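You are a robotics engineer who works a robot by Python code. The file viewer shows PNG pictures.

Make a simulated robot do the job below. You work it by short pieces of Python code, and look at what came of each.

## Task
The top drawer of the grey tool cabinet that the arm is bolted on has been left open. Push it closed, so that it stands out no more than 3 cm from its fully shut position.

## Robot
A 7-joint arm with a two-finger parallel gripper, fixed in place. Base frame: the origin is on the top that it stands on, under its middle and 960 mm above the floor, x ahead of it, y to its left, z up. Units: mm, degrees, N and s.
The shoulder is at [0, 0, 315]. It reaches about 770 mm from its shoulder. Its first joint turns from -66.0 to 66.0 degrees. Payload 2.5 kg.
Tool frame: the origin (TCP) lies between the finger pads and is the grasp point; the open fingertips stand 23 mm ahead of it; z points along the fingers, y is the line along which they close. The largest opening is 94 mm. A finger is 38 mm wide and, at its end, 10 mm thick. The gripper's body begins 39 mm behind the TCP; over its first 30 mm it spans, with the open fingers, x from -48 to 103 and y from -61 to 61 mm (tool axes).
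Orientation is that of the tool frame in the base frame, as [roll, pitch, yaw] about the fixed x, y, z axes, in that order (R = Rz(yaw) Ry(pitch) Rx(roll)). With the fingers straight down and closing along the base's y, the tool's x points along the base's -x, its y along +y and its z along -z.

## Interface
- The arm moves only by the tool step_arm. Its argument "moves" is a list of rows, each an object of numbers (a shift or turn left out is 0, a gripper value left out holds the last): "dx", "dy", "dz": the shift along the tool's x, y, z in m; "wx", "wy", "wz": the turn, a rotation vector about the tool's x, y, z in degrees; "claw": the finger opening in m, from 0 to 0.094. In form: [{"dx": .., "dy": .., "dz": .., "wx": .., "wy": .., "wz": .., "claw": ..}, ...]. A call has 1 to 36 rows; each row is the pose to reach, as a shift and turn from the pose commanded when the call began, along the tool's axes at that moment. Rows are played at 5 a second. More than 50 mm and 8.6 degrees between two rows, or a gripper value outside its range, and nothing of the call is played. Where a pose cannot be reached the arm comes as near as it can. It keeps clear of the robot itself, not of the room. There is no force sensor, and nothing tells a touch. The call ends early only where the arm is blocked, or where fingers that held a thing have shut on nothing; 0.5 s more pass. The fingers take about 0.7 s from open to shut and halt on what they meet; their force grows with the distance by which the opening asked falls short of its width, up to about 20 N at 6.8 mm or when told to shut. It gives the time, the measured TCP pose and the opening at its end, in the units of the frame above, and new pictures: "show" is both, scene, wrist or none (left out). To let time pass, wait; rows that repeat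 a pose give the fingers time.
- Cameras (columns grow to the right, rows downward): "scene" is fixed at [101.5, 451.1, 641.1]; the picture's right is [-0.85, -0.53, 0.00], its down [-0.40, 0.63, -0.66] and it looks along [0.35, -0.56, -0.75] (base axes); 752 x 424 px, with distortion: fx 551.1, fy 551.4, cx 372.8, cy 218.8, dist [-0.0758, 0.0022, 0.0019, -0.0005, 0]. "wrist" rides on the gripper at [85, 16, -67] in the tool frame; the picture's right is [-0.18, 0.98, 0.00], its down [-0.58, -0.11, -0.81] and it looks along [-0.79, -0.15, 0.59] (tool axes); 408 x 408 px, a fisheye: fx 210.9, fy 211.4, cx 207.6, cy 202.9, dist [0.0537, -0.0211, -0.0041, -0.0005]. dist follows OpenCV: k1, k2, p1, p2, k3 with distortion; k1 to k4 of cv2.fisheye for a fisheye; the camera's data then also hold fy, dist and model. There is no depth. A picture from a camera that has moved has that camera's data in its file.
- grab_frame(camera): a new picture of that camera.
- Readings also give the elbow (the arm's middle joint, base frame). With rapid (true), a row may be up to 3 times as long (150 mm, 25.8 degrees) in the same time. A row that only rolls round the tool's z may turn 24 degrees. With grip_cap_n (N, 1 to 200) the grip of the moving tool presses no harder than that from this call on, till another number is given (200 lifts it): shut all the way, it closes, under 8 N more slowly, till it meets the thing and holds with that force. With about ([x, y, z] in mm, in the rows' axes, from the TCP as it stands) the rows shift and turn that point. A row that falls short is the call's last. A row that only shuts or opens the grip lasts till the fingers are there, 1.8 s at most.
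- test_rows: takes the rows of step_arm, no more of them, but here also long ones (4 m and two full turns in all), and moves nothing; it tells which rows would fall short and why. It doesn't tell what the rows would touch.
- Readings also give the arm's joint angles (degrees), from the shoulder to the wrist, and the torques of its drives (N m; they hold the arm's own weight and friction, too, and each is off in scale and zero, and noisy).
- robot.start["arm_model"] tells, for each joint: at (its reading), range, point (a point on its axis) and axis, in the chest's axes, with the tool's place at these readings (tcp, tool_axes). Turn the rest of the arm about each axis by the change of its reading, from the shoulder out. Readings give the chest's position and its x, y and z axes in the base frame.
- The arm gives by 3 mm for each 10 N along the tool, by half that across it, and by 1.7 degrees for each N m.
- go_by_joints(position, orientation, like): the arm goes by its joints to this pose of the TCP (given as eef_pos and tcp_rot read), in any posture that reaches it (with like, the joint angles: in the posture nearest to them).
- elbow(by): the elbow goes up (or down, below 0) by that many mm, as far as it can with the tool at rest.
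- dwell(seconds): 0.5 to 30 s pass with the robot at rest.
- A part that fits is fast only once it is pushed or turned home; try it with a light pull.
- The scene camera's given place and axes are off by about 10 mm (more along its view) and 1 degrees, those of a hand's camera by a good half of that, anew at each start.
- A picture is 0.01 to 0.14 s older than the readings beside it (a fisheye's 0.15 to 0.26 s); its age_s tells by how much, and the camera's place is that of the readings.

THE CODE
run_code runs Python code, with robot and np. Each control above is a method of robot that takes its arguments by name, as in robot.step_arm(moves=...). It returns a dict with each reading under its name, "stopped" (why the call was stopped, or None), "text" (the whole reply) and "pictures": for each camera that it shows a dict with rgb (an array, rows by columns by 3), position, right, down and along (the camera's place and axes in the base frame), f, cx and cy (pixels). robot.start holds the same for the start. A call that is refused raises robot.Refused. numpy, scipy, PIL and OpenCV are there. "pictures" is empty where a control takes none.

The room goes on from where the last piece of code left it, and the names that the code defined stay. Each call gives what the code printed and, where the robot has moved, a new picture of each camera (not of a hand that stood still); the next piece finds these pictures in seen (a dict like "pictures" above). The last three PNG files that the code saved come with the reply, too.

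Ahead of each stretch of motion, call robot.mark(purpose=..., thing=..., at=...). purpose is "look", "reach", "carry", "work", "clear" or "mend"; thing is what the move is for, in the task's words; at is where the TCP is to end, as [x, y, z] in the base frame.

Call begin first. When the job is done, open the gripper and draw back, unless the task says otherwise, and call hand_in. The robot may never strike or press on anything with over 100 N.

Request:
begin()

```text
The code runs in /workdir/runs/start0.
clock: 0.0
eef_pos: [429.9, -69.0, 197.7]
tcp_rot: [180.0, 0.0, -180.0]
gripper_width: 94.1
joint angles: [9.2, 34.3, 0.1, 97.1, -0.1, 48.6, -9.1]
joint torques: [-0.32, -10.27, 0.23, -3.8, 0.2, -0.05, -0.16]
elbow: [187.2, -31.7, 545.8]
chest position: [-0.2, 0.2, 316.3]
chest axes: [[1.0, 0.0, 0.0], [0.0, 1.0, 0.0], [0.0, 0.0, 1.0]]
at 0 s; pictures: scene, wrist
```

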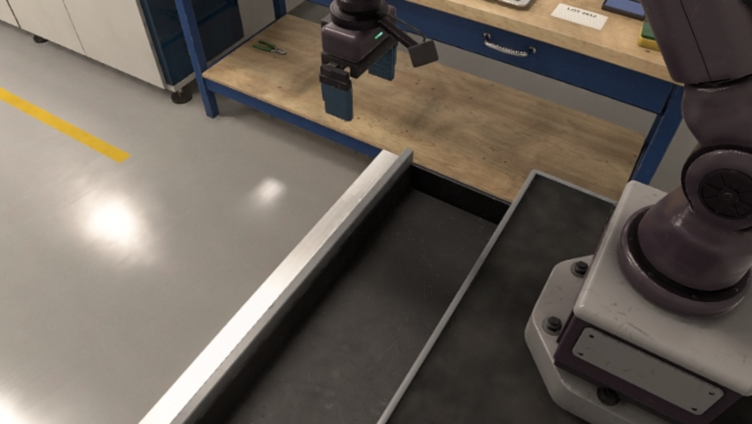

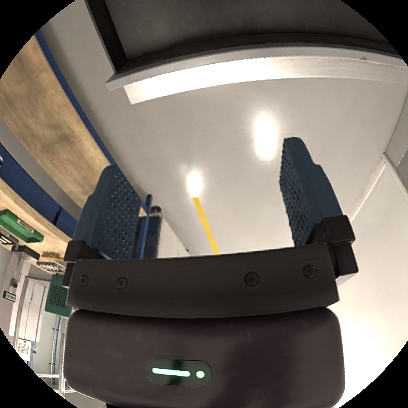

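```python
from PIL import Image
import cv2
s=robot.start
for k,v in s.items():
    if k!='pictures': print(k,v)
for c,p in s['pictures'].items():
    print(c,{k:v for k,v in p.items() if k!='rgb'})
    im=Image.fromarray(p['rgb'])
    im.resize((im.width*2,im.height*2) if c=='scene' else (im.width*3,im.height*3),Image.LANCZOS).save(c+'0.png')
```

```text
stopped None
text clock: 0.0
eef_pos: [429.9, -69.0, 197.7]
tcp_rot: [180.0, 0.0, -180.0]
gripper_width: 94.1
joint angles: [9.2, 34.3, 0.1, 97.1, -0.1, 48.6, -9.1]
joint torques: [-0.32, -10.27, 0.23, -3.8, 0.2, -0.05, -0.16]
elbow: [187.2, -31.7, 545.8]
chest position: [-0.2, 0.2, 316.3]
chest axes: [[1.0, 0.0, 0.0], [0.0, 1.0, 0.0], [0.0, 0.0, 1.0]]
clock 0.0
eef_pos [429.9, -69.0, 197.7]
tcp_rot [180.0, 0.0, -180.0]
gripper_width 94.1
joint angles [9.2, 34.3, 0.1, 97.1, -0.1, 48.6, -9.1]
joint torques [-0.32, -10.27, 0.23, -3.8, 0.2, -0.05, -0.16]
elbow [187.2, -31.7, 545.8]
chest position [-0.2, 0.2, 316.3]
chest axes [[1.0, 0.0, 0.0], [0.0, 1.0, 0.0], [0.0, 0.0, 1.0]]
arm_model {'at': [9.2, 34.33, 0.09, 97.1, -0.06, 48.55, -9.08], 'range': [[-64.0, 64.0], [-84.0, 118.0], [-147.0, 147.0], [2.0, 147.0], [-164.0, 164.0], [-115.0, 115.0], [-172.0, 172.0]], 'point': [[0.0, 0.0, -115.0], [0.0, 0.0, 0.0], [50.1, -8.1, 74.3], [189.3, -30.6, 232.3], [278.3, -44.9, 189.3], [429.3, -69.0, 54.4], [429.3, -69.0, -9.6]], 'axis': [[0.0, 0.0, -1.0], [0.1599, 0.9871, 0.0], [0.5567, -0.0902, 0.8258], [0.1586, 0.9873, 0.0009], [0.7404, -0.1183, -0.6616], [0.1579, 0.9874, 0.0001], [0.0004, 0.0001, -1.0]], 'slides': [False, False, False, False, False, False, False], 'tcp': [429.4, -69.0, -116.6], 'tool_axes': [[-1.0, 0.0001, -0.0004], [0.0001, 1.0, 0.0001], [0.0004, 0.0001, -1.0]]}
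scene {'position': array([101.5, 451.1, 641.1]), 'right': array([-0.8472, -0.5312,  0.    ]), 'down': array([-0.3975,  0.634 , -0.6634]), 'along': array([ 0.3524, -0.562 , -0.7483]), 'f': 551.1, 'cx': 372.8, 'cy': 218.8, 'fy': 551.4, 'dist': array([-0.0758,  0.0022,  0.0019, -0.0005,  0.    ]), 'model': 'radial', 'age_s': 0.117}
wrist {'position': array([344.6, -53. , 265.1]), 'right': array([ 1.848e-01,  9.828e-01, -1.000e-04]), 'down': array([ 0.5814, -0.1092,  0.8063]), 'along': array([ 0.7924, -0.1491, -0.5915]), 'f': 210.9, 'cx': 207.6, 'cy': 202.9, 'fy': 211.4, 'dist': array([ 0.0537, -0.0211, -0.0041, -0.0005]), 'model': 'fisheye', 'age_s': 0.226}
at 0 s; pictures: scene0.png, wrist0.png
```

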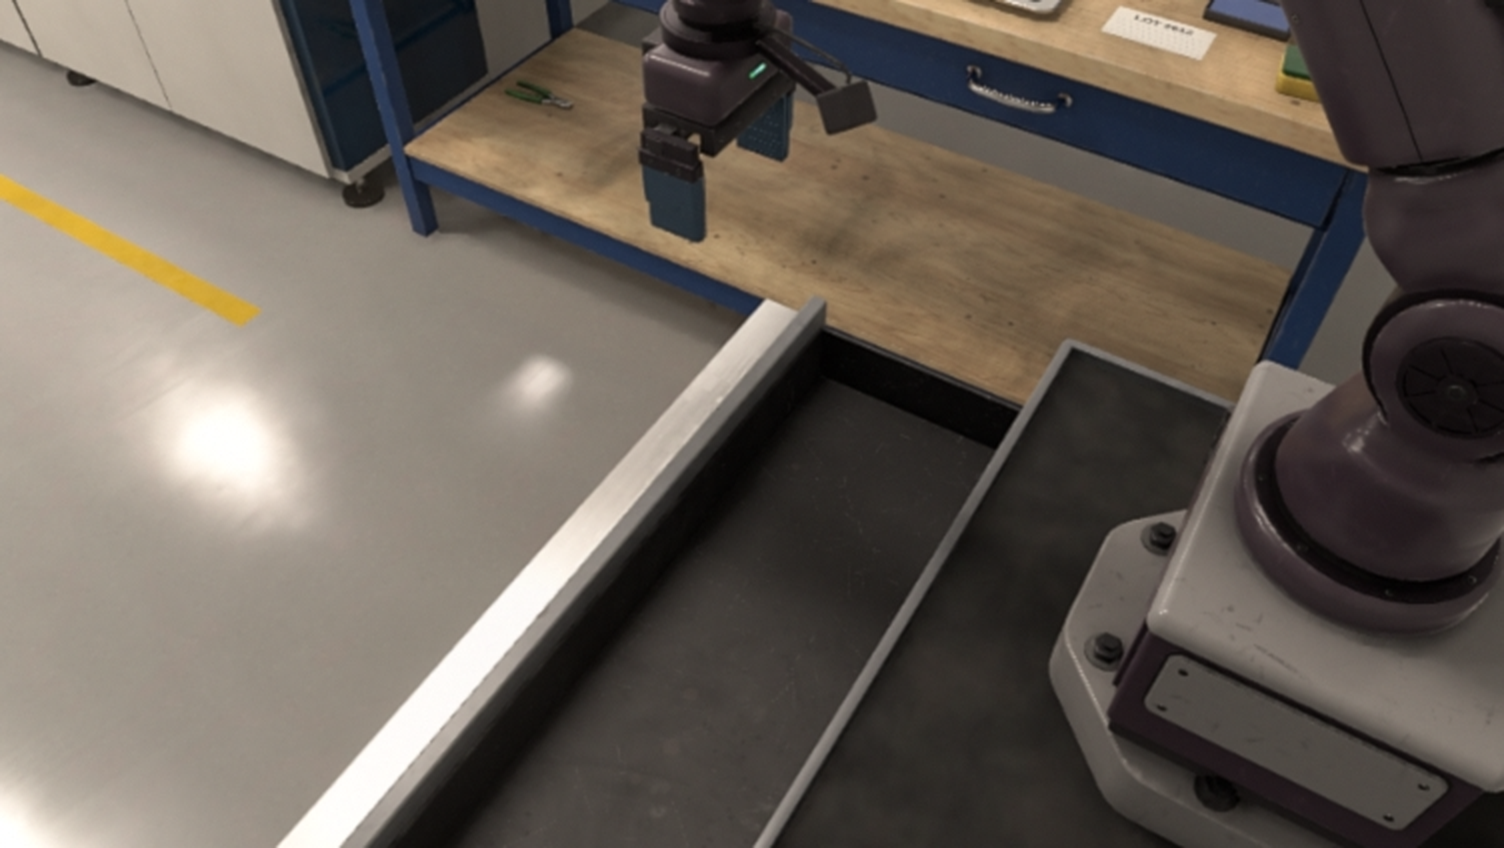

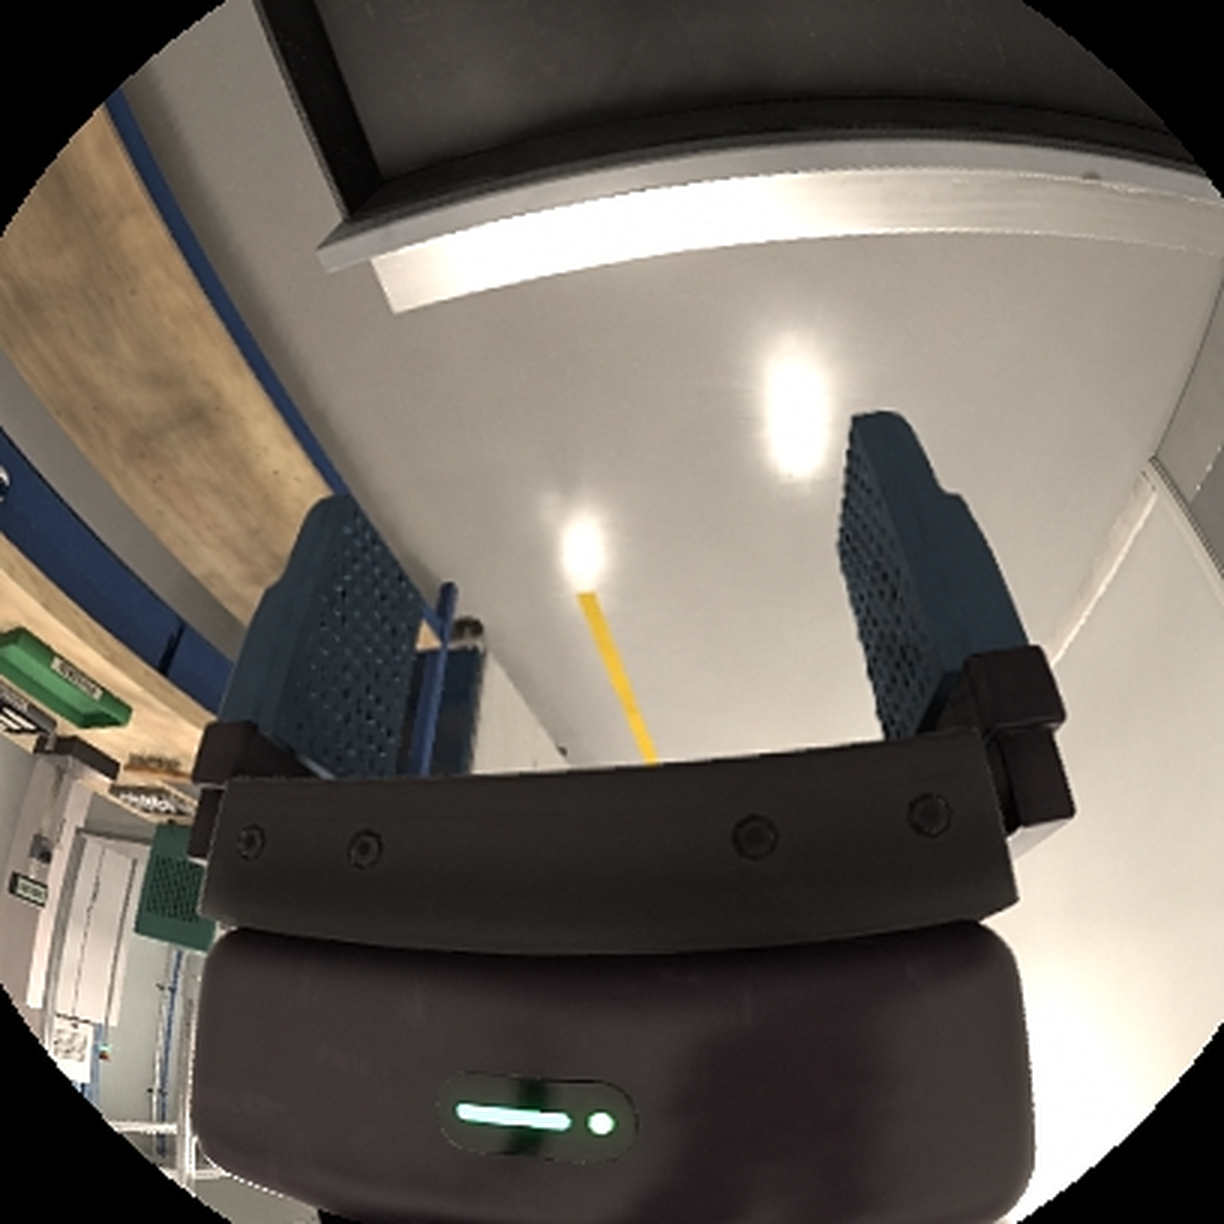

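```python
P0=s['pictures']
def crop(p,box,k,name,gam=1.0):
    a=(255*(p['rgb']/255.)**gam).astype(np.uint8)
    im=Image.fromarray(a).crop(box)
    im.resize((im.width*k,im.height*k),Image.BICUBIC).save(name)
crop(P0['scene'],(360,130,460,210),12,'a.png',0.7)
crop(P0['wrist'],(90,40,170,120),12,'b.png',0.7)
crop(P0['scene'],(470,150,630,270),8,'c.png',0.6)
def ray(p,u,v):
    K=np.array([[p['f'],0,p['cx']],[0,p['fy'],p['cy']],[0,0,1]])
    pt=np.array([[[u,v]]],float)
    if p['model']=='fisheye': x,y=cv2.fisheye.undistortPoints(pt,K,np.array(p['dist'],float))[0,0]
    else: x,y=cv2.undistortPoints(pt,K,np.array(p['dist'],float))[0,0]
    d=x*np.array(p['right'])+y*np.array(p['down'])+np.array(p['along'])
    return np.array(p['position'],float),d/np.linalg.norm(d)
def onz(p,u,v,z):
    o,d=ray(p,u,v); return o+d*(z-o[2])/d[2]
def proj(p,X):
    X=np.atleast_2d(np.array(X,float))-np.array(p['position'])
    R=np.array([p['right'],p['down'],p['along']]); Xc=(X@R.T).reshape(-1,1,3)
    K=np.array([[p['f'],0,p['cx']],[0,p['fy'],p['cy']],[0,0,1]])
    if p['model']=='fisheye': return cv2.fisheye.projectPoints(Xc,np.zeros(3),np.zeros(3),K,np.array(p['dist'],float))[0].reshape(-1,2)
    return cv2.projectPoints(Xc,np.zeros(3),np.zeros(3),K,np.array(p['dist'],float))[0].reshape(-1,2)
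def tri(rs):
    A=np.zeros((3,3));b=np.zeros(3)
    for o,d in rs:
        M=np.eye(3)-np.outer(d,d);A+=M;b+=M@o
    X=np.linalg.solve(A,b)
    return X,[np.linalg.norm(np.cross(X-o,d)) for o,d in rs]
```

```text
at 0 s; pictures: a.png, b.png, c.png
```

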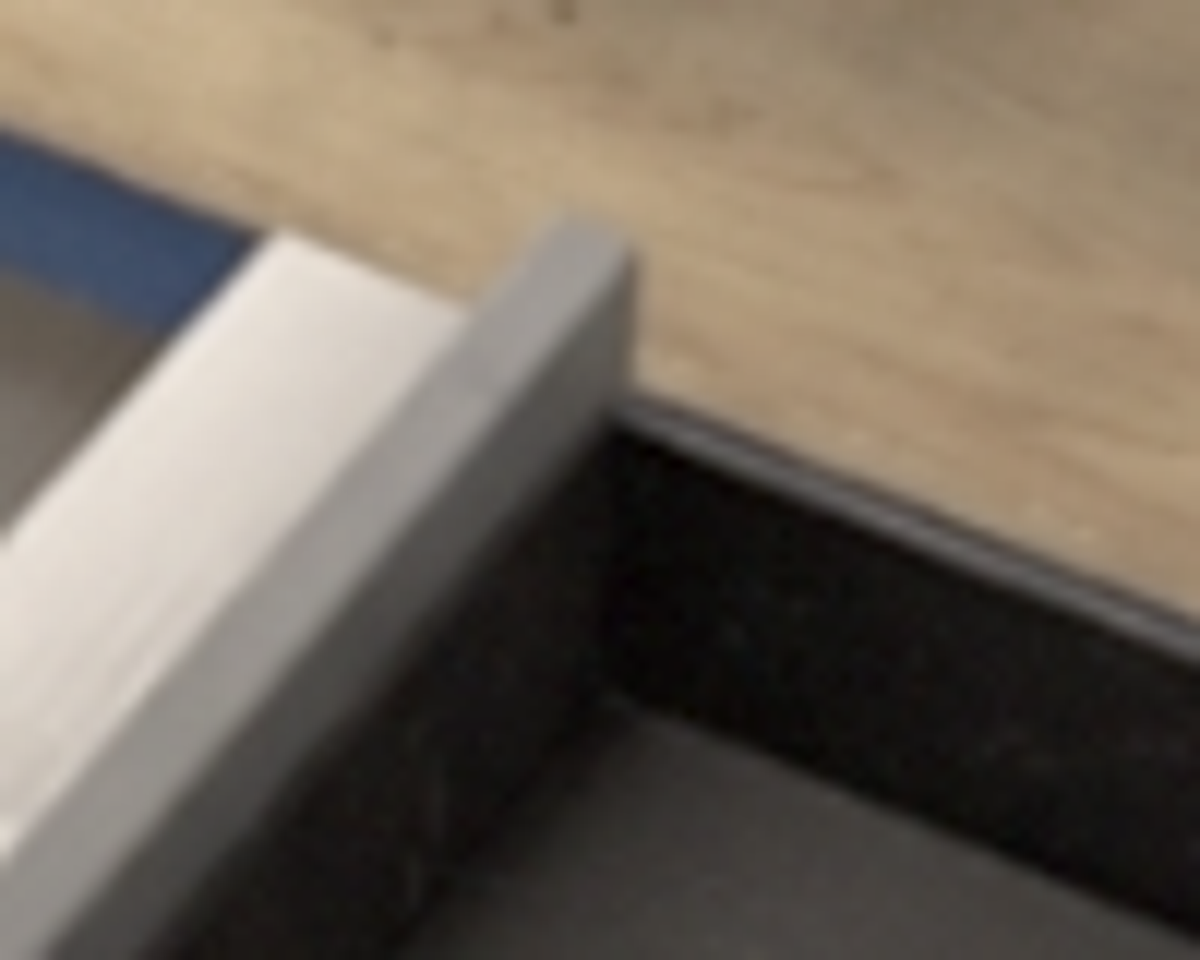

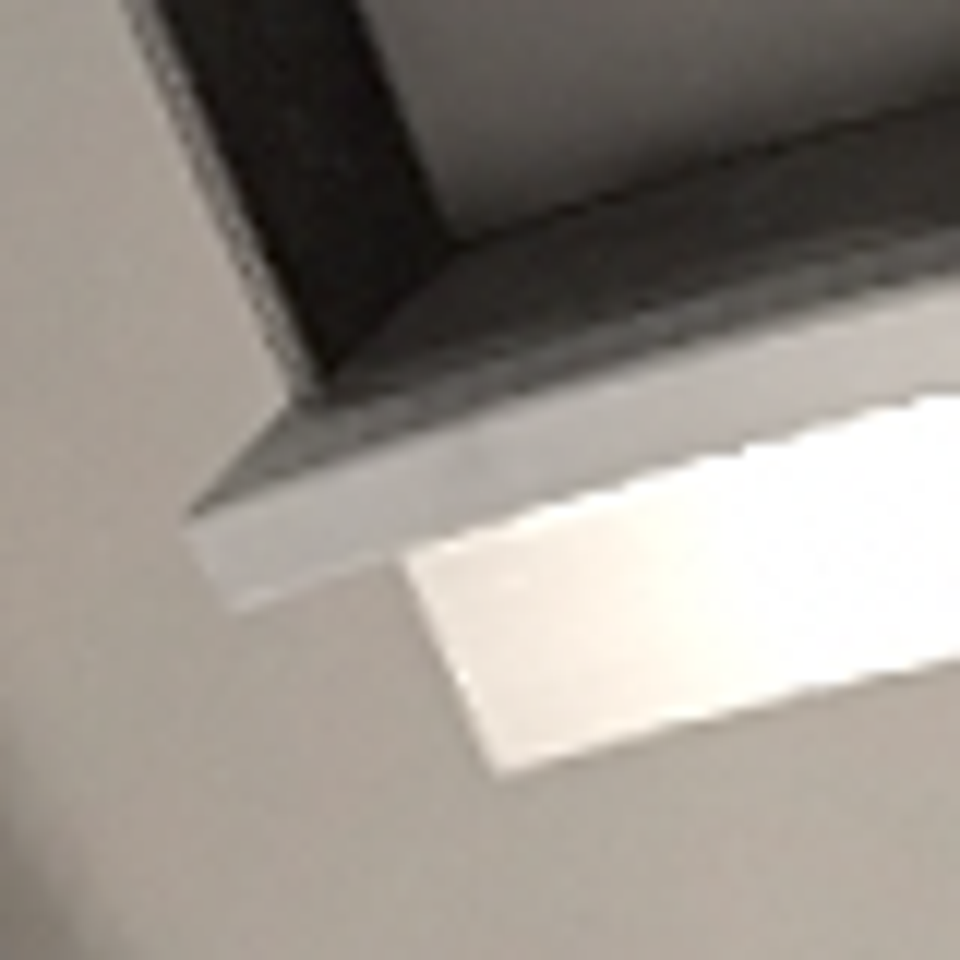

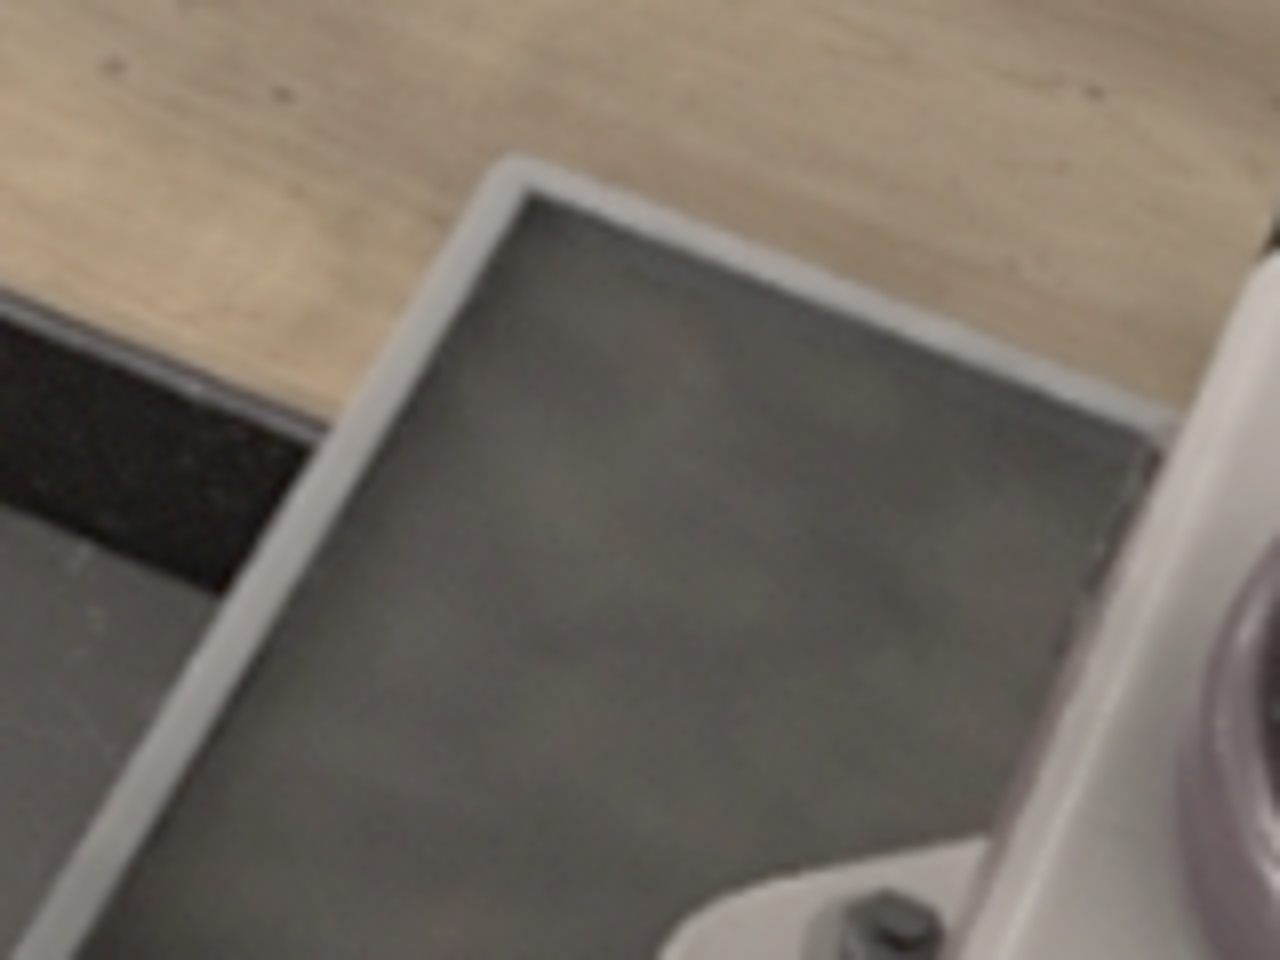

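```python
S,W=P0['scene'],P0['wrist']
def sa(x,y): return (360+x/12-.5,130+y/12-.5)
def wb(x,y): return (90+x/12-.5,40+y/12-.5)
pairs={'handle outer':(sa(282,228),wb(497,778)),'panel outer':(sa(570,205),wb(237,615)),'panel inner':(sa(635,245),wb(185,522)),
'side top/inner':(sa(612,420),wb(325,400)),'floor corner':(sa(605,695),wb(455,248))}
for k,(a,b) in pairs.items():
    print(k,*tri([ray(S,*a),ray(W,*b)]))
for z in (0,5,10):
    print('top',z,[onz(S,u,v,z).round() for u,v in [(470+505/8-.5,150+150/8-.5),(470+15/8-.5,150+955/8-.5),(377,423),(470+1180/8,150+415/8)]])
for z in (-10,-20,-30,-40,-50,-60):
    print('handle edge',z,[onz(S,u,v,z).round() for u,v in [sa(282,228),(138,423)]],[onz(W,u,v,z).round() for u,v in [wb(497,778),(800/3,236/3),(1200/3,251/3)]])
    print('panel edge',z,[onz(S,u,v,z).round() for u,v in [sa(570,205),(170,423)]],[onz(W,u,v,z).round() for u,v in [wb(237,615),(800/3,172/3),(1200/3,198/3)]])
print(proj(S,[[430,-69+47+5,175],[430,-69-47,175]]))
```

```text
handle outer [ 463.3906861  -178.31145734    2.40970566] [np.float64(10.510620554547277), np.float64(10.510620554547387)]
panel outer [ 424.52648055 -187.57219321   21.63597955] [np.float64(7.382311862582607), np.float64(7.382311862582701)]
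panel inner [ 413.55380912 -188.50131488   19.52541167] [np.float64(8.049093309714296), np.float64(8.04909330971423)]
side top/inner [ 412.85019057 -183.0019136    -9.86231899] [np.float64(7.747880761542273), np.float64(7.7478807615422225)]
floor corner [ 411.88274502 -185.56808519  -67.81989852] [np.float64(7.990619032577154), np.float64(7.990619032577179)]
top 0 [array([ 234., -273.,    0.]), array([232., -24.,   0.]), array([229., 239.,   0.]), array([  86., -273.,    0.])]
top 5 [array([ 233., -267.,    5.]), array([231., -21.,   5.]), array([228., 241.,   5.]), array([  86., -268.,    5.])]
top 10 [array([ 232., -262.,   10.]), array([230., -17.,  10.]), array([227., 242.,  10.]), array([  86., -262.,   10.])]
handle edge -10 [array([ 482., -189.,  -10.]), array([474., 392., -10.])] [array([ 458., -187.,  -10.]), array([457.,   5., -10.]), array([456., 236., -10.])]
panel edge -10 [array([ 448., -217.,  -10.]), array([441., 370., -10.])] [array([ 427., -209.,  -10.]), array([427.,   6., -10.]), array([425., 226., -10.])]
handle edge -20 [array([ 488., -199.,  -20.]), array([479., 391., -20.])] [array([ 462., -191.,  -20.]), array([461.,   7., -20.]), array([461., 246., -20.])]
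panel edge -20 [array([ 453., -227.,  -20.]), array([446., 369., -20.])] [array([ 430., -214.,  -20.]), array([430.,   8., -20.]), array([428., 236., -20.])]
handle edge -30 [array([ 493., -209.,  -30.]), array([485., 390., -30.])] [array([ 466., -196.,  -30.]), array([465.,   9., -30.]), array([465., 257., -30.])]
panel edge -30 [array([ 459., -237.,  -30.]), array([451., 368., -30.])] [array([ 433., -220.,  -30.]), array([433.,  11., -30.]), array([431., 247., -30.])]
handle edge -40 [array([ 499., -219.,  -40.]), array([491., 389., -40.])] [array([ 470., -201.,  -40.]), array([469.,  11., -40.]), array([469., 267., -40.])]
panel edge -40 [array([ 464., -248.,  -40.]), array([456., 367., -40.])] [array([ 436., -226.,  -40.]), array([436.,  13., -40.]), array([434., 257., -40.])]
handle edge -50 [array([ 505., -229.,  -50.]), array([497., 389., -50.])] [array([ 474., -206.,  -50.]), array([473.,  13., -50.]), array([473., 278., -50.])]
panel edge -50 [array([ 469., -258.,  -50.]), array([462., 366., -50.])] [array([ 439., -231.,  -50.]), array([439.,  15., -50.]), array([437., 267., -50.])]
handle edge -60 [array([ 511., -239.,  -60.]), array([502., 388., -60.])] [array([ 478., -211.,  -60.]), array([477.,  15., -60.]), array([477., 288., -60.])]
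panel edge -60 [array([ 475., -268.,  -60.]), array([467., 364., -60.])] [array([ 442., -237.,  -60.]), array([442.,  17., -60.]), array([440., 277., -60.])]
[[350.39553245 129.54013869]
 [388.84364583  92.13739188]]
at 0 s; pictures: none, as the robot has not moved
```

```python
crop(S,(305,20,445,135),9,'a.png',0.6)
crop(S,(510,160,752,424),5,'b.png',0.6)
crop(W,(130,170,230,270),10,'c.png',0.9)
print(proj(W,[[430+a,-69+b,174.7] for a in (-19,19) for b in (-57,-47,47,57)])*3+1)
```

```text
[[326.61388451 477.88409062]
 [368.41223088 468.36318687]
 [869.72075174 392.47227031]
 [923.07843858 388.52722138]
 [405.84736539 592.12088352]
 [442.94753946 587.10374216]
 [853.29373713 537.70336012]
 [896.99234593 533.11020517]]
at 0 s; pictures: a.png, b.png, c.png
```

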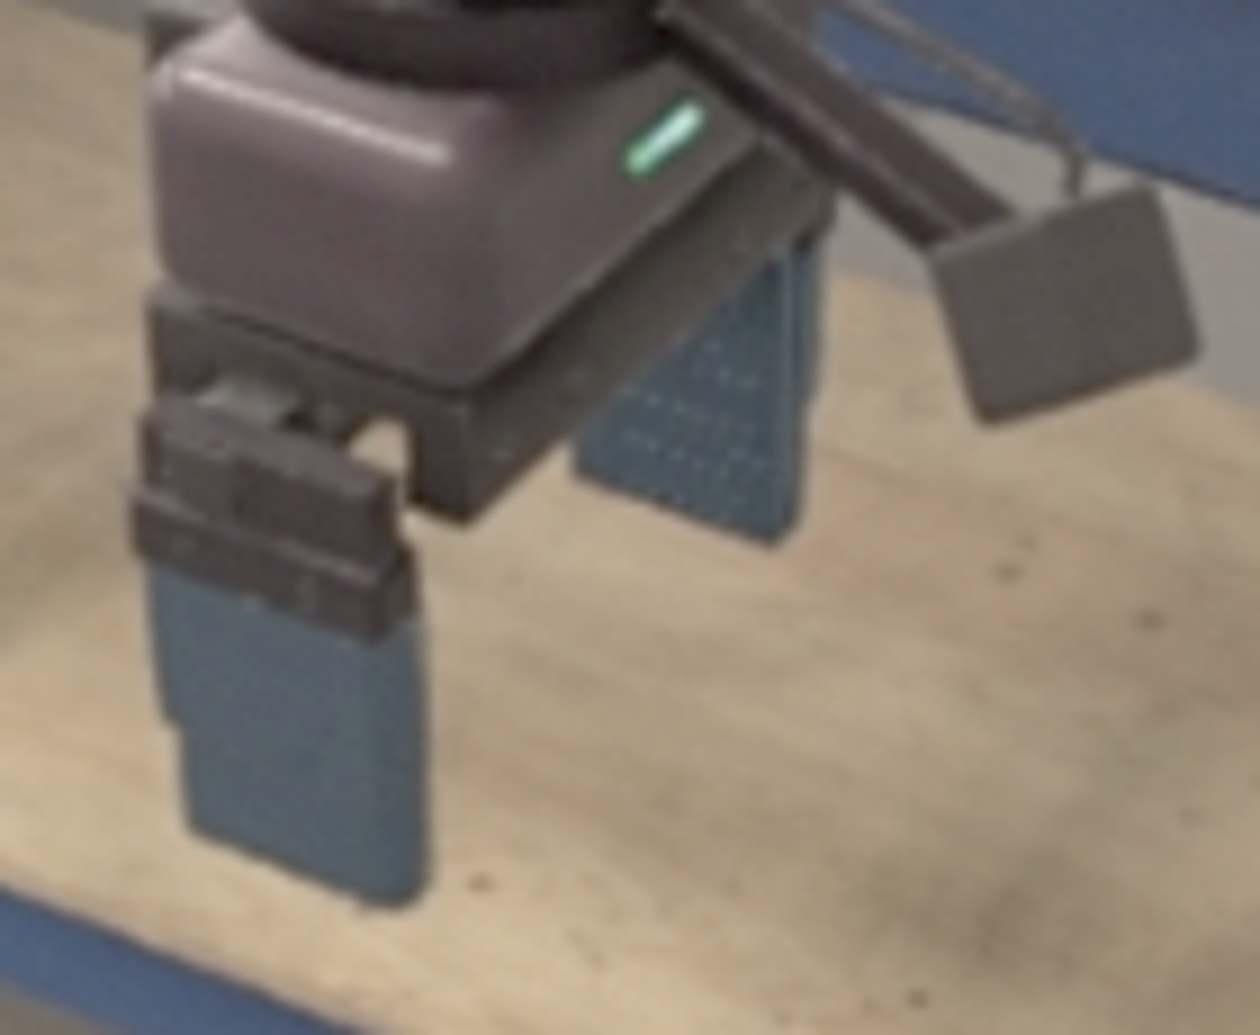

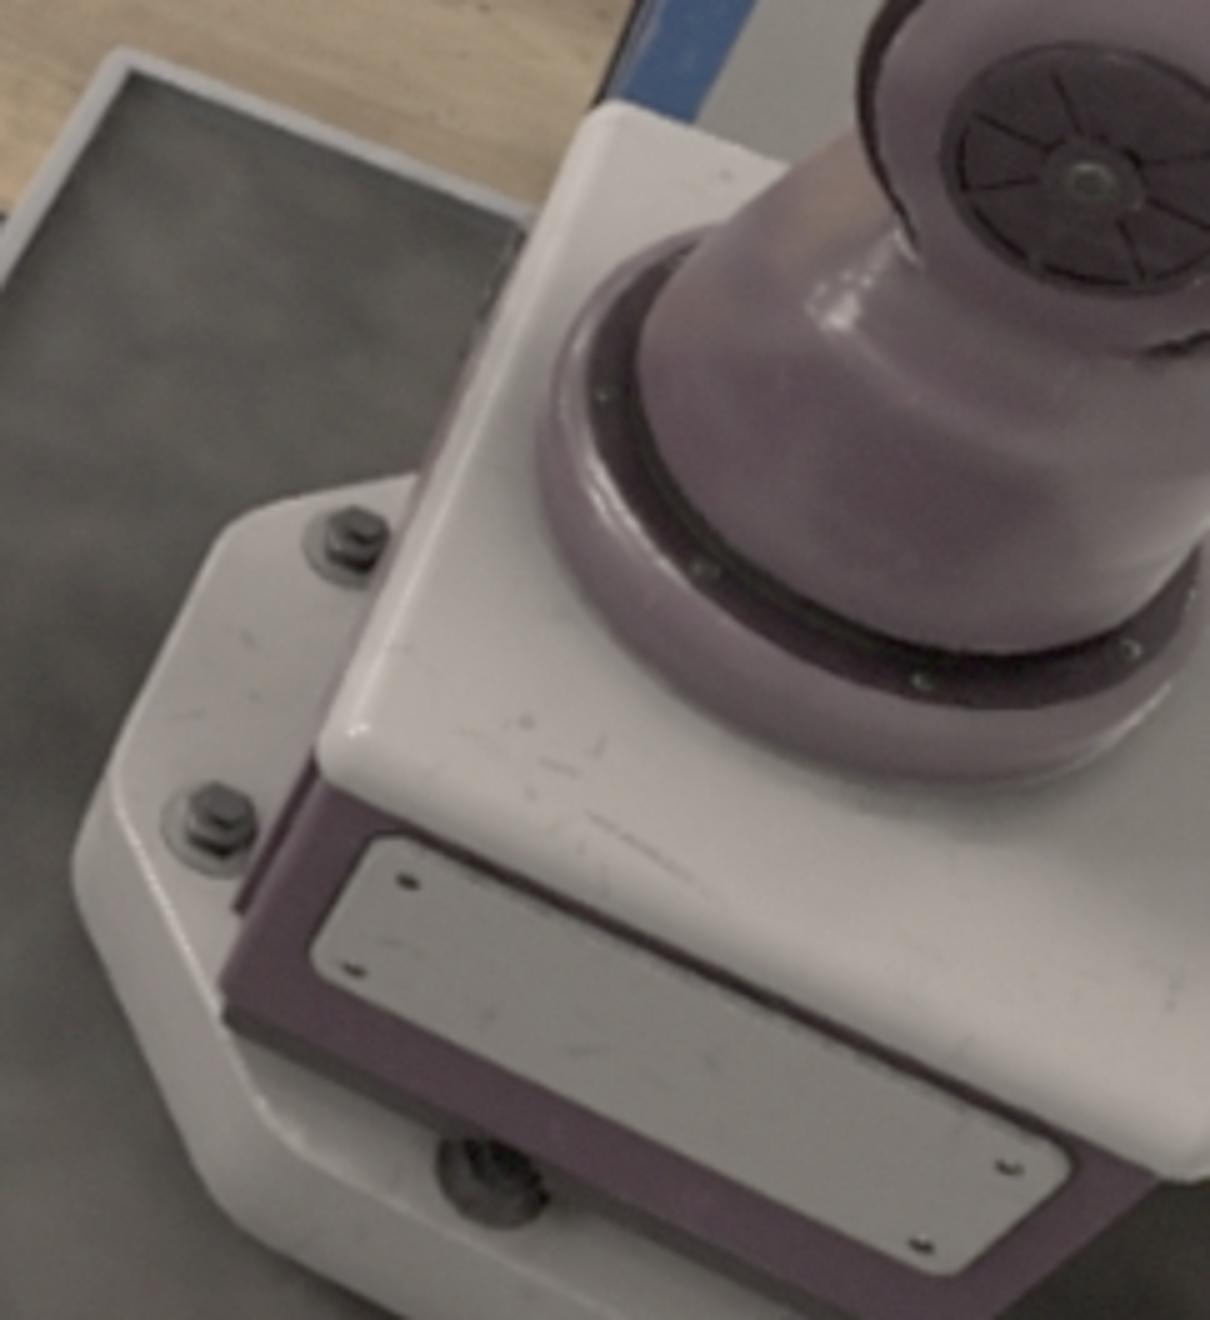

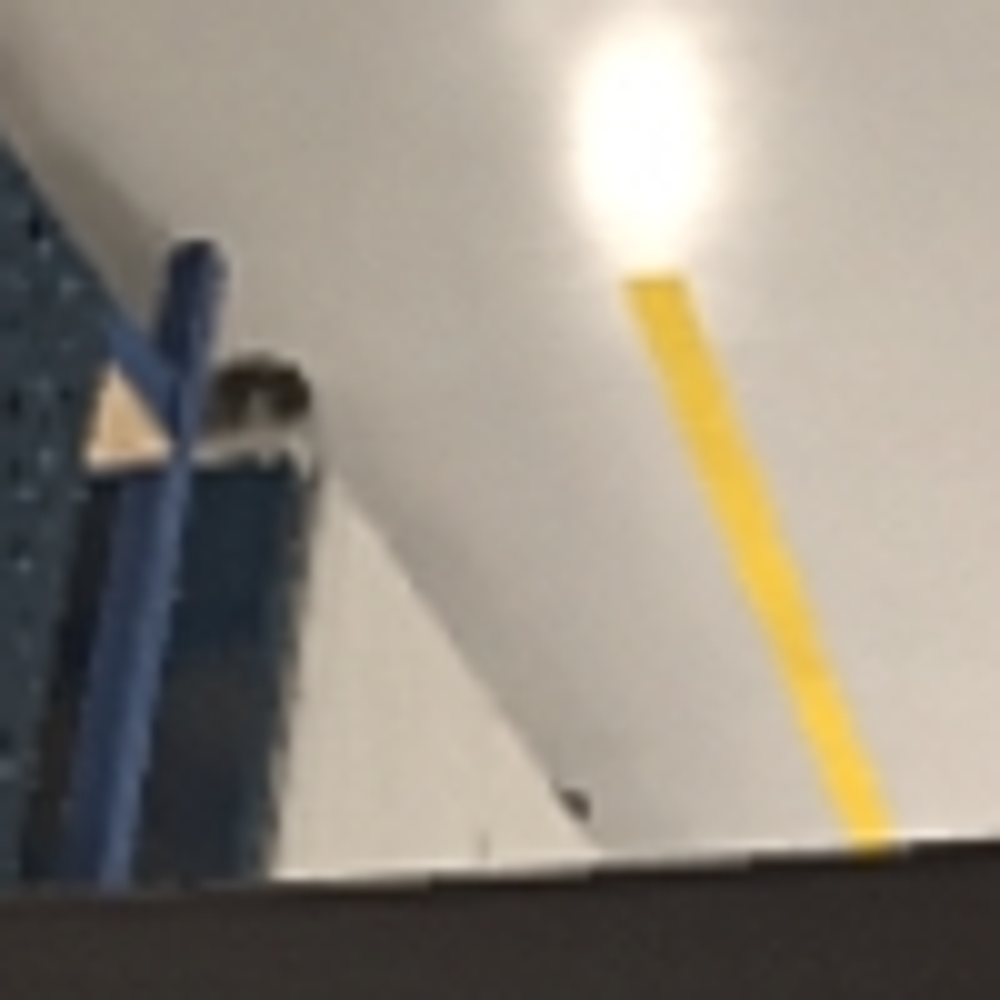

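```python
from scipy.optimize import least_squares
from scipy.spatial.transform import Rotation as Rot
def adj(p,x):
    q=dict(p); R=np.array([p['right'],p['down'],p['along']]).T
    R2=R@Rot.from_rotvec(np.radians(x[3:])).as_matrix()
    q['position']=np.array(p['position'])+R@x[:3]
    q['right'],q['down'],q['along']=R2.T
    return q
ca=lambda x,y:(305+x/9-.5,20+y/9-.5)
cb=lambda x,y:(510+x/5-.5,160+y/5-.5)
cc=lambda x,y:(130+x/10-.5,170+y/10-.5)
s2=lambda x,y:(x/2-.5,y/2-.5)
w3=lambda x,y:(x/3-.5,y/3-.5)
init=dict(hx=455,hy=-180,hz=-10,px=425,pi=413,py=-200,pz=0,sy=-195,sz=-30,fz=-90,fw=18,
 yx=1900,yy1=-450,yy2=-400,rr=65,rz=190,ra=22,sd=50,bx=110,by=50,bz=45,qx=60,qy=90,qz1=120,qz2=80,qc=0,yaw=0,lx=1800,ly=-1000)
names=list(init)
def res(v,show=False):
    g=dict(zip(names,v[12:])); globals().update({'_g':g})
    Sx,Wx=adj(S,v[:6]),adj(W,v[6:12]); r=[]
    def ob(c,X,uv,sg=0.7):
        e=(proj(c,X)[0]-uv); r.extend(e/sg)
        if show: print(np.round(X),e.round(1))
    Rz=Rot.from_euler('z',g['yaw'],degrees=True).as_matrix()
    for k,X in {'handle outer':[g['hx'],g['hy'],g['hz']],'panel outer':[g['px'],g['py'],g['pz']],'panel inner':[g['pi'],g['py'],g['pz']],'side top/inner':[g['pi'],g['sy'],g['sz']],'floor corner':[g['pi'],g['sy'],g['fz']]}.items():
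        ob(Sx,Rz@X,pairs[k][0]); ob(Wx,Rz@X,pairs[k][1])
    for c,uvs,x,z in [(Sx,[s2(277,847)],'hx','hz'),(Wx,[w3(800,236),w3(1200,251)],'hx','hz'),(Sx,[s2(340,847)],'px','pz'),(Wx,[w3(800,172),w3(1200,198)],'px','pz')]:
        for uv in uvs: r.append(((Rz.T@onz(c,*uv,g[z]))[0]-g[x])/1.2)
    f=g['fw']; r.append((f-18)/1.5)
    ob(Sx,[429.9+f,-12,174.7],ca(188,832),1);ob(Sx,[429.9-f,-12,174.7],ca(398,915),1)
    ob(Sx,[429.9+f,-116,174.7],ca(572,474),1);ob(Sx,[429.9-f,-116,174.7],ca(775,550),1)
    ob(Wx,[429.9-f,-22,174.7],w3(852,413),2);ob(Wx,[429.9+f,-22,174.7],w3(838,545),2);ob(Wx,[429.9-f,-116,174.7],w3(348,491),2)
    ob(Sx,[g['yx'],g['yy1'],-960],s2(261,313));ob(Sx,[g['yx'],g['yy2'],-960],s2(241,326))
    ob(Wx,[g['yx'],g['yy1'],-960],cc(622,280));ob(Wx,[g['yx'],g['yy2'],-960],cc(685,275))
    ob(Sx,[g['lx'],g['ly'],-960],s2(426,237),1);ob(Wx,[g['lx'],g['ly'],-960],cc(213,238),1)
    for i,uv in enumerate([(603,395),(703,568),(922,682),(1130,650)]):
        a=np.radians(g['ra']+45*i); ob(Sx,[g['rr']*np.cos(a),g['rr']*np.sin(a),g['rz']],cb(*uv))
    ob(Sx,[.16*g['sd'],.987*g['sd'],316],cb(1090,180),1)
    ob(Sx,[g['bx'],-g['by'],g['bz']],cb(360,526));ob(Sx,[g['bx'],g['by'],g['bz']],cb(222,806))
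    for sx,z,uv in [(1,'qz1',(407,880)),(-1,'qz1',(1008,1166)),(1,'qz2',(354,970)),(-1,'qz2',(921,1245))]:
        ob(Sx,[g['qc']+sx*g['qx'],g['qy'],g[z]],cb(*uv))
    r.append(g['qc']/3); r.append(g['yaw']/1)
    a,b,c=[Rz.T@onz(Sx,u,v_,3) for u,v_ in [(470+505/8-.5,150+150/8-.5),s2(754,847),(470+1180/8-.5,150+415/8-.5)]]
    r.append((a[0]-b[0])/1.5); r.append((a[1]-c[1])/2)
    if show: print('top',a,b,c)
    r.extend(v[:6]/[7,7,12,.7,.7,.7]); r.extend(v[6:12]/[4,4,6,.45,.45,.45])
    return np.array(r)
sol=least_squares(res,np.r_[np.zeros(12),list(init.values())],x_scale='jac')
res(sol.x,True)
sd=np.sqrt(np.diag(np.linalg.inv(sol.jac.T@sol.jac)))
print(sol.cost,sol.x[:12].round(2))
for n,v,e in zip(names,sol.x[12:],sd[12:]): print(n,round(v,1),round(e,1))
```

```text
[ 467. -192.  -35.] [ 0.1 -0. ]
[ 467. -192.  -35.] [-0.  -0.3]
[ 431. -212.  -28.] [-0.8 -0.2]
[ 431. -212.  -28.] [-0.2 -0.7]
[ 417. -212.  -28.] [ 0.8 -0.7]
[ 417. -212.  -28.] [ 0.2 -0.9]
[ 417. -205.  -60.] [-0.   0.2]
[ 417. -205.  -60.] [-0.4 -0. ]
[ 417. -205. -120.] [-1.   0.5]
[ 417. -205. -120.] [-0.2  1.1]
[448. -12. 175.] [ 0.4 -0.1]
[412. -12. 175.] [0.5 0. ]
[ 448. -116.  175.] [0.2 0.6]
[ 412. -116.  175.] [-0.   0.1]
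[412. -22. 175.] [-0.5  0.1]
[448. -22. 175.] [-0.3  1.4]
[ 412. -116.  175.] [ 2.2 -0.3]
[1900. -480. -960.] [-0.  -0.5]
[1900. -426. -960.] [0.3 0.4]
[1900. -480. -960.] [0.7 0.3]
[1900. -426. -960.] [-0.1  0.1]
[1763. -855. -960.] [0.2 0.2]
[1763. -855. -960.] [0.1 0.6]
[ 54.  17. 200.] [ 0.1 -0.4]
[ 26.  50. 200.] [-0.2  0.2]
[-17.  54. 200.] [0.7 0. ]
[-50.  26. 200.] [-0.5  0.3]
[  8.  47. 316.] [-0.1 -0.1]
[ 86. -49.  57.] [-1.  -0.4]
[86. 49. 57.] [0.9 0.4]
[ 54. 135. 186.] [0.2 0. ]
[-54. 135. 186.] [0.  0.1]
[ 54. 135. 152.] [-0.  -0.3]
[-54. 135. 152.] [-0.1  0.1]
top [ 212.67811473 -244.37220874    3.        ] [213.21003277 244.0395841    3.        ] [  72.64531101 -244.6446535     3.        ]
18.112974837954347 [11.46  9.6  14.72 -0.64  0.1   0.29  2.81 -4.22 -1.16 -0.49  0.29  0.3 ]
hx 466.3 2.6
hy -193.5 4.2
hz -34.8 4.8
px 430.5 2.0
pi 416.3 1.9
py -213.5 3.7
pz -28.3 3.6
sy -206.6 3.7
sz -60.3 3.9
fz -120.3 4.3
fw 18.3 0.6
yx 1899.8 12.1
yy1 -480.4 9.0
yy2 -426.0 8.8
rr 56.8 0.5
rz 200.2 2.5
ra 17.5 0.6
sd 47.7 3.3
bx 85.6 1.0
by 48.7 0.8
bz 57.1 2.5
qx 53.8 1.8
qy 135.3 10.2
qz1 185.9 15.1
qz2 151.9 16.2
qc 0.0 3.0
yaw 0.2 0.2
lx 1763.3 12.8
ly -855.3 11.1
at 0 s; pictures: none, as the robot has not moved
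```

```python
cS,cW=sol.x[:6].copy(),sol.x[6:12].copy()
def Rt(t):
    t=np.radians(t); return np.array([[-np.cos(t),0,np.sin(t)],[0,1,0],[-np.sin(t),0,-np.cos(t)]]).T
cmd=[np.array([429.9,-69,197.7]),0.0]
def rows(path,c=None):
    p0,t0=c or cmd; R0=Rt(t0); out=[]
    for p,t in path:
        d=R0.T@(np.array(p)-p0)/1000; w=Rot.from_matrix(R0.T@Rt(t)).as_rotvec(degrees=True)
        out.append(dict(zip(['dx','dy','dz','wx','wy','wz'],map(float,np.r_[d,w]))))
    return out
def go(path):
    r=robot.step_arm(moves=rows(path),show='both'); cmd[:]=[np.array(path[-1][0],float),path[-1][1]]; print(r['text']); return r
ease=lambda u:u*u*(3-2*u)
def bez(P,u):
    P=[np.array(p,float) for p in P]
    while len(P)>1: P=[a*(1-u)+b*u for a,b in zip(P,P[1:])]
    return P[0]
A=np.array([508,40,-40.])
app=[(bez([cmd[0],[495,20,150],[508,40,80],A],ease(u)),10*ease(u)) for u in np.linspace(0,1,13)[1:]]
B=np.array([305,40,-44.])
push=[(A+(B-A)*ease(u),10+20*ease(u)) for u in np.linspace(0,1,17)[1:]]
for p,t in app: print(p.round(),round(t,1))
print(robot.test_rows(moves=rows(app+push+[([260,40,-44],30)]))['text'])
crop(W,(290,20,408,110),9,'a.png',1.0)
```

```text
[434. -64. 195.] 0.2
[444. -50. 187.] 0.7
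[457. -32. 174.] 1.6
[471. -13. 156.] 2.6
[483.   5. 133.] 3.8
[493.  19. 106.] 5.0
[500.  29.  76.] 6.2
[505.  35.  44.] 7.4
[507.  38.  13.] 8.4
[508.  40. -14.] 9.3
[508.  40. -33.] 9.8
[508.  40. -40.] 10.0
every row is in reach
at 0 s; pictures: scene, wrist, a.png
```

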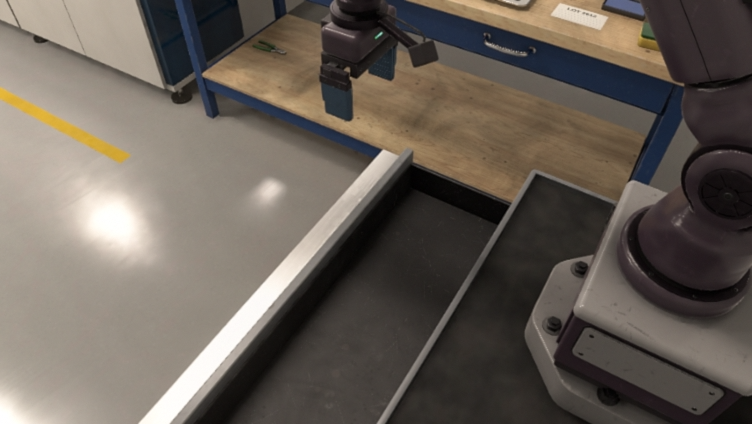

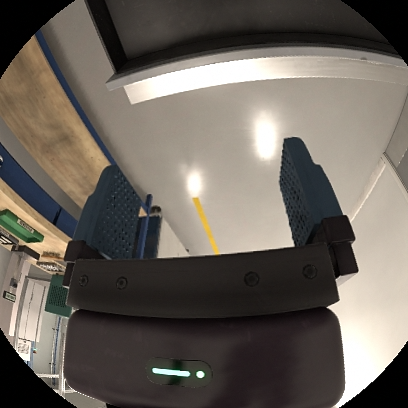

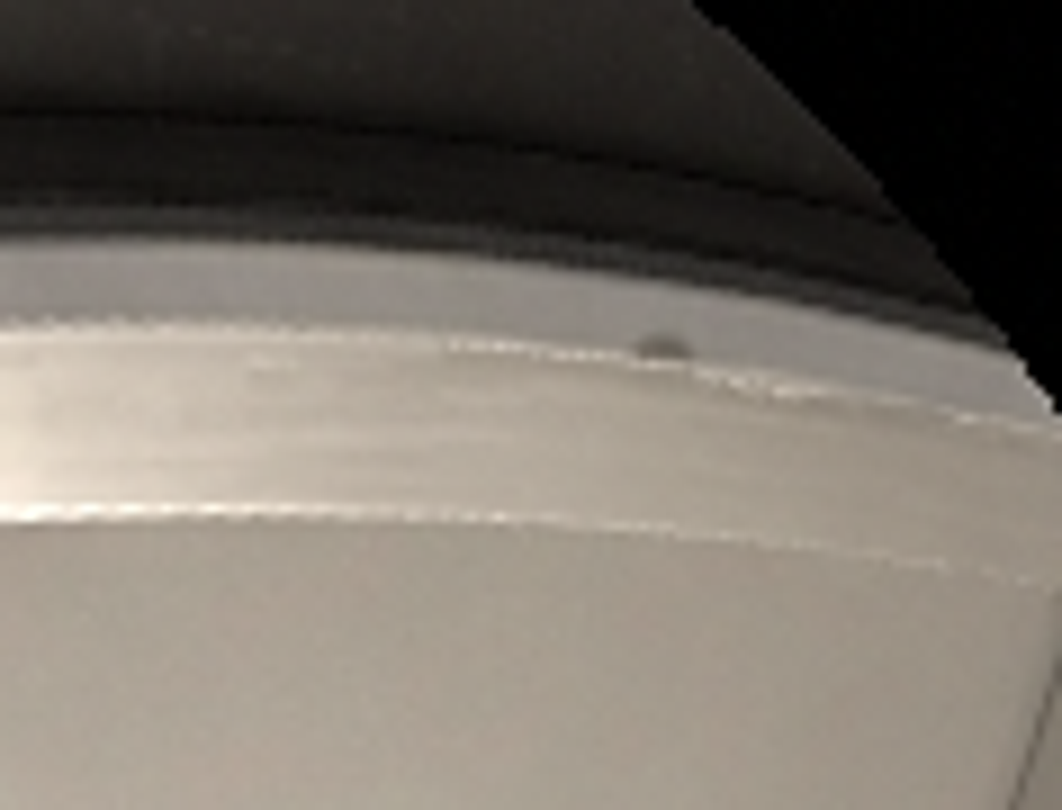

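```python
robot.mark(purpose='reach',thing='top drawer of the grey tool cabinet',at=A.tolist())
r1=go(app)
S1,W1=r1['pictures']['scene'],r1['pictures']['wrist']
crop(S1,(180,130,420,350),5,'a.png',0.8); crop(W1,(0,0,408,408),3,'b.png',0.9)
Wx=adj(W1,cW)
print(proj(Wx,[[466,40,-35],[430.5,40,-28],[416,40,-28]])*3+1)
print(proj(adj(S1,cS),[A+Rt(10)@[x,57,23] for x in (-18,18)]))
```

```text
clock: 2.8
eef_pos: [507.7, 39.6, -39.3]
tcp_rot: [179.9, -9.9, 179.9]
gripper_width: 94.1
joint angles: [-3.8, 84.7, 0.8, 48.7, 0.0, 56.4, 4.0]
joint torques: [0.18, -14.01, -0.1, -3.55, 0.21, 0.01, -0.15]
elbow: [297.9, 20.2, 318.1]
joints allow a turn about the tool's z of: [180.0, -190.0]
chest position: [-0.2, 0.2, 316.3]
chest axes: [[1.0, 0.0, 0.0], [0.0, 1.0, 0.0], [0.0, 0.0, 1.0]]
[[536.72808992 415.55531462]
 [439.32847883 144.43083693]
 [402.46023069  13.62421076]]
[[257.63428231 256.55086447]
 [274.82747388 263.83044398]]
at 3 s; pictures: scene, wrist, a.png, b.png
```

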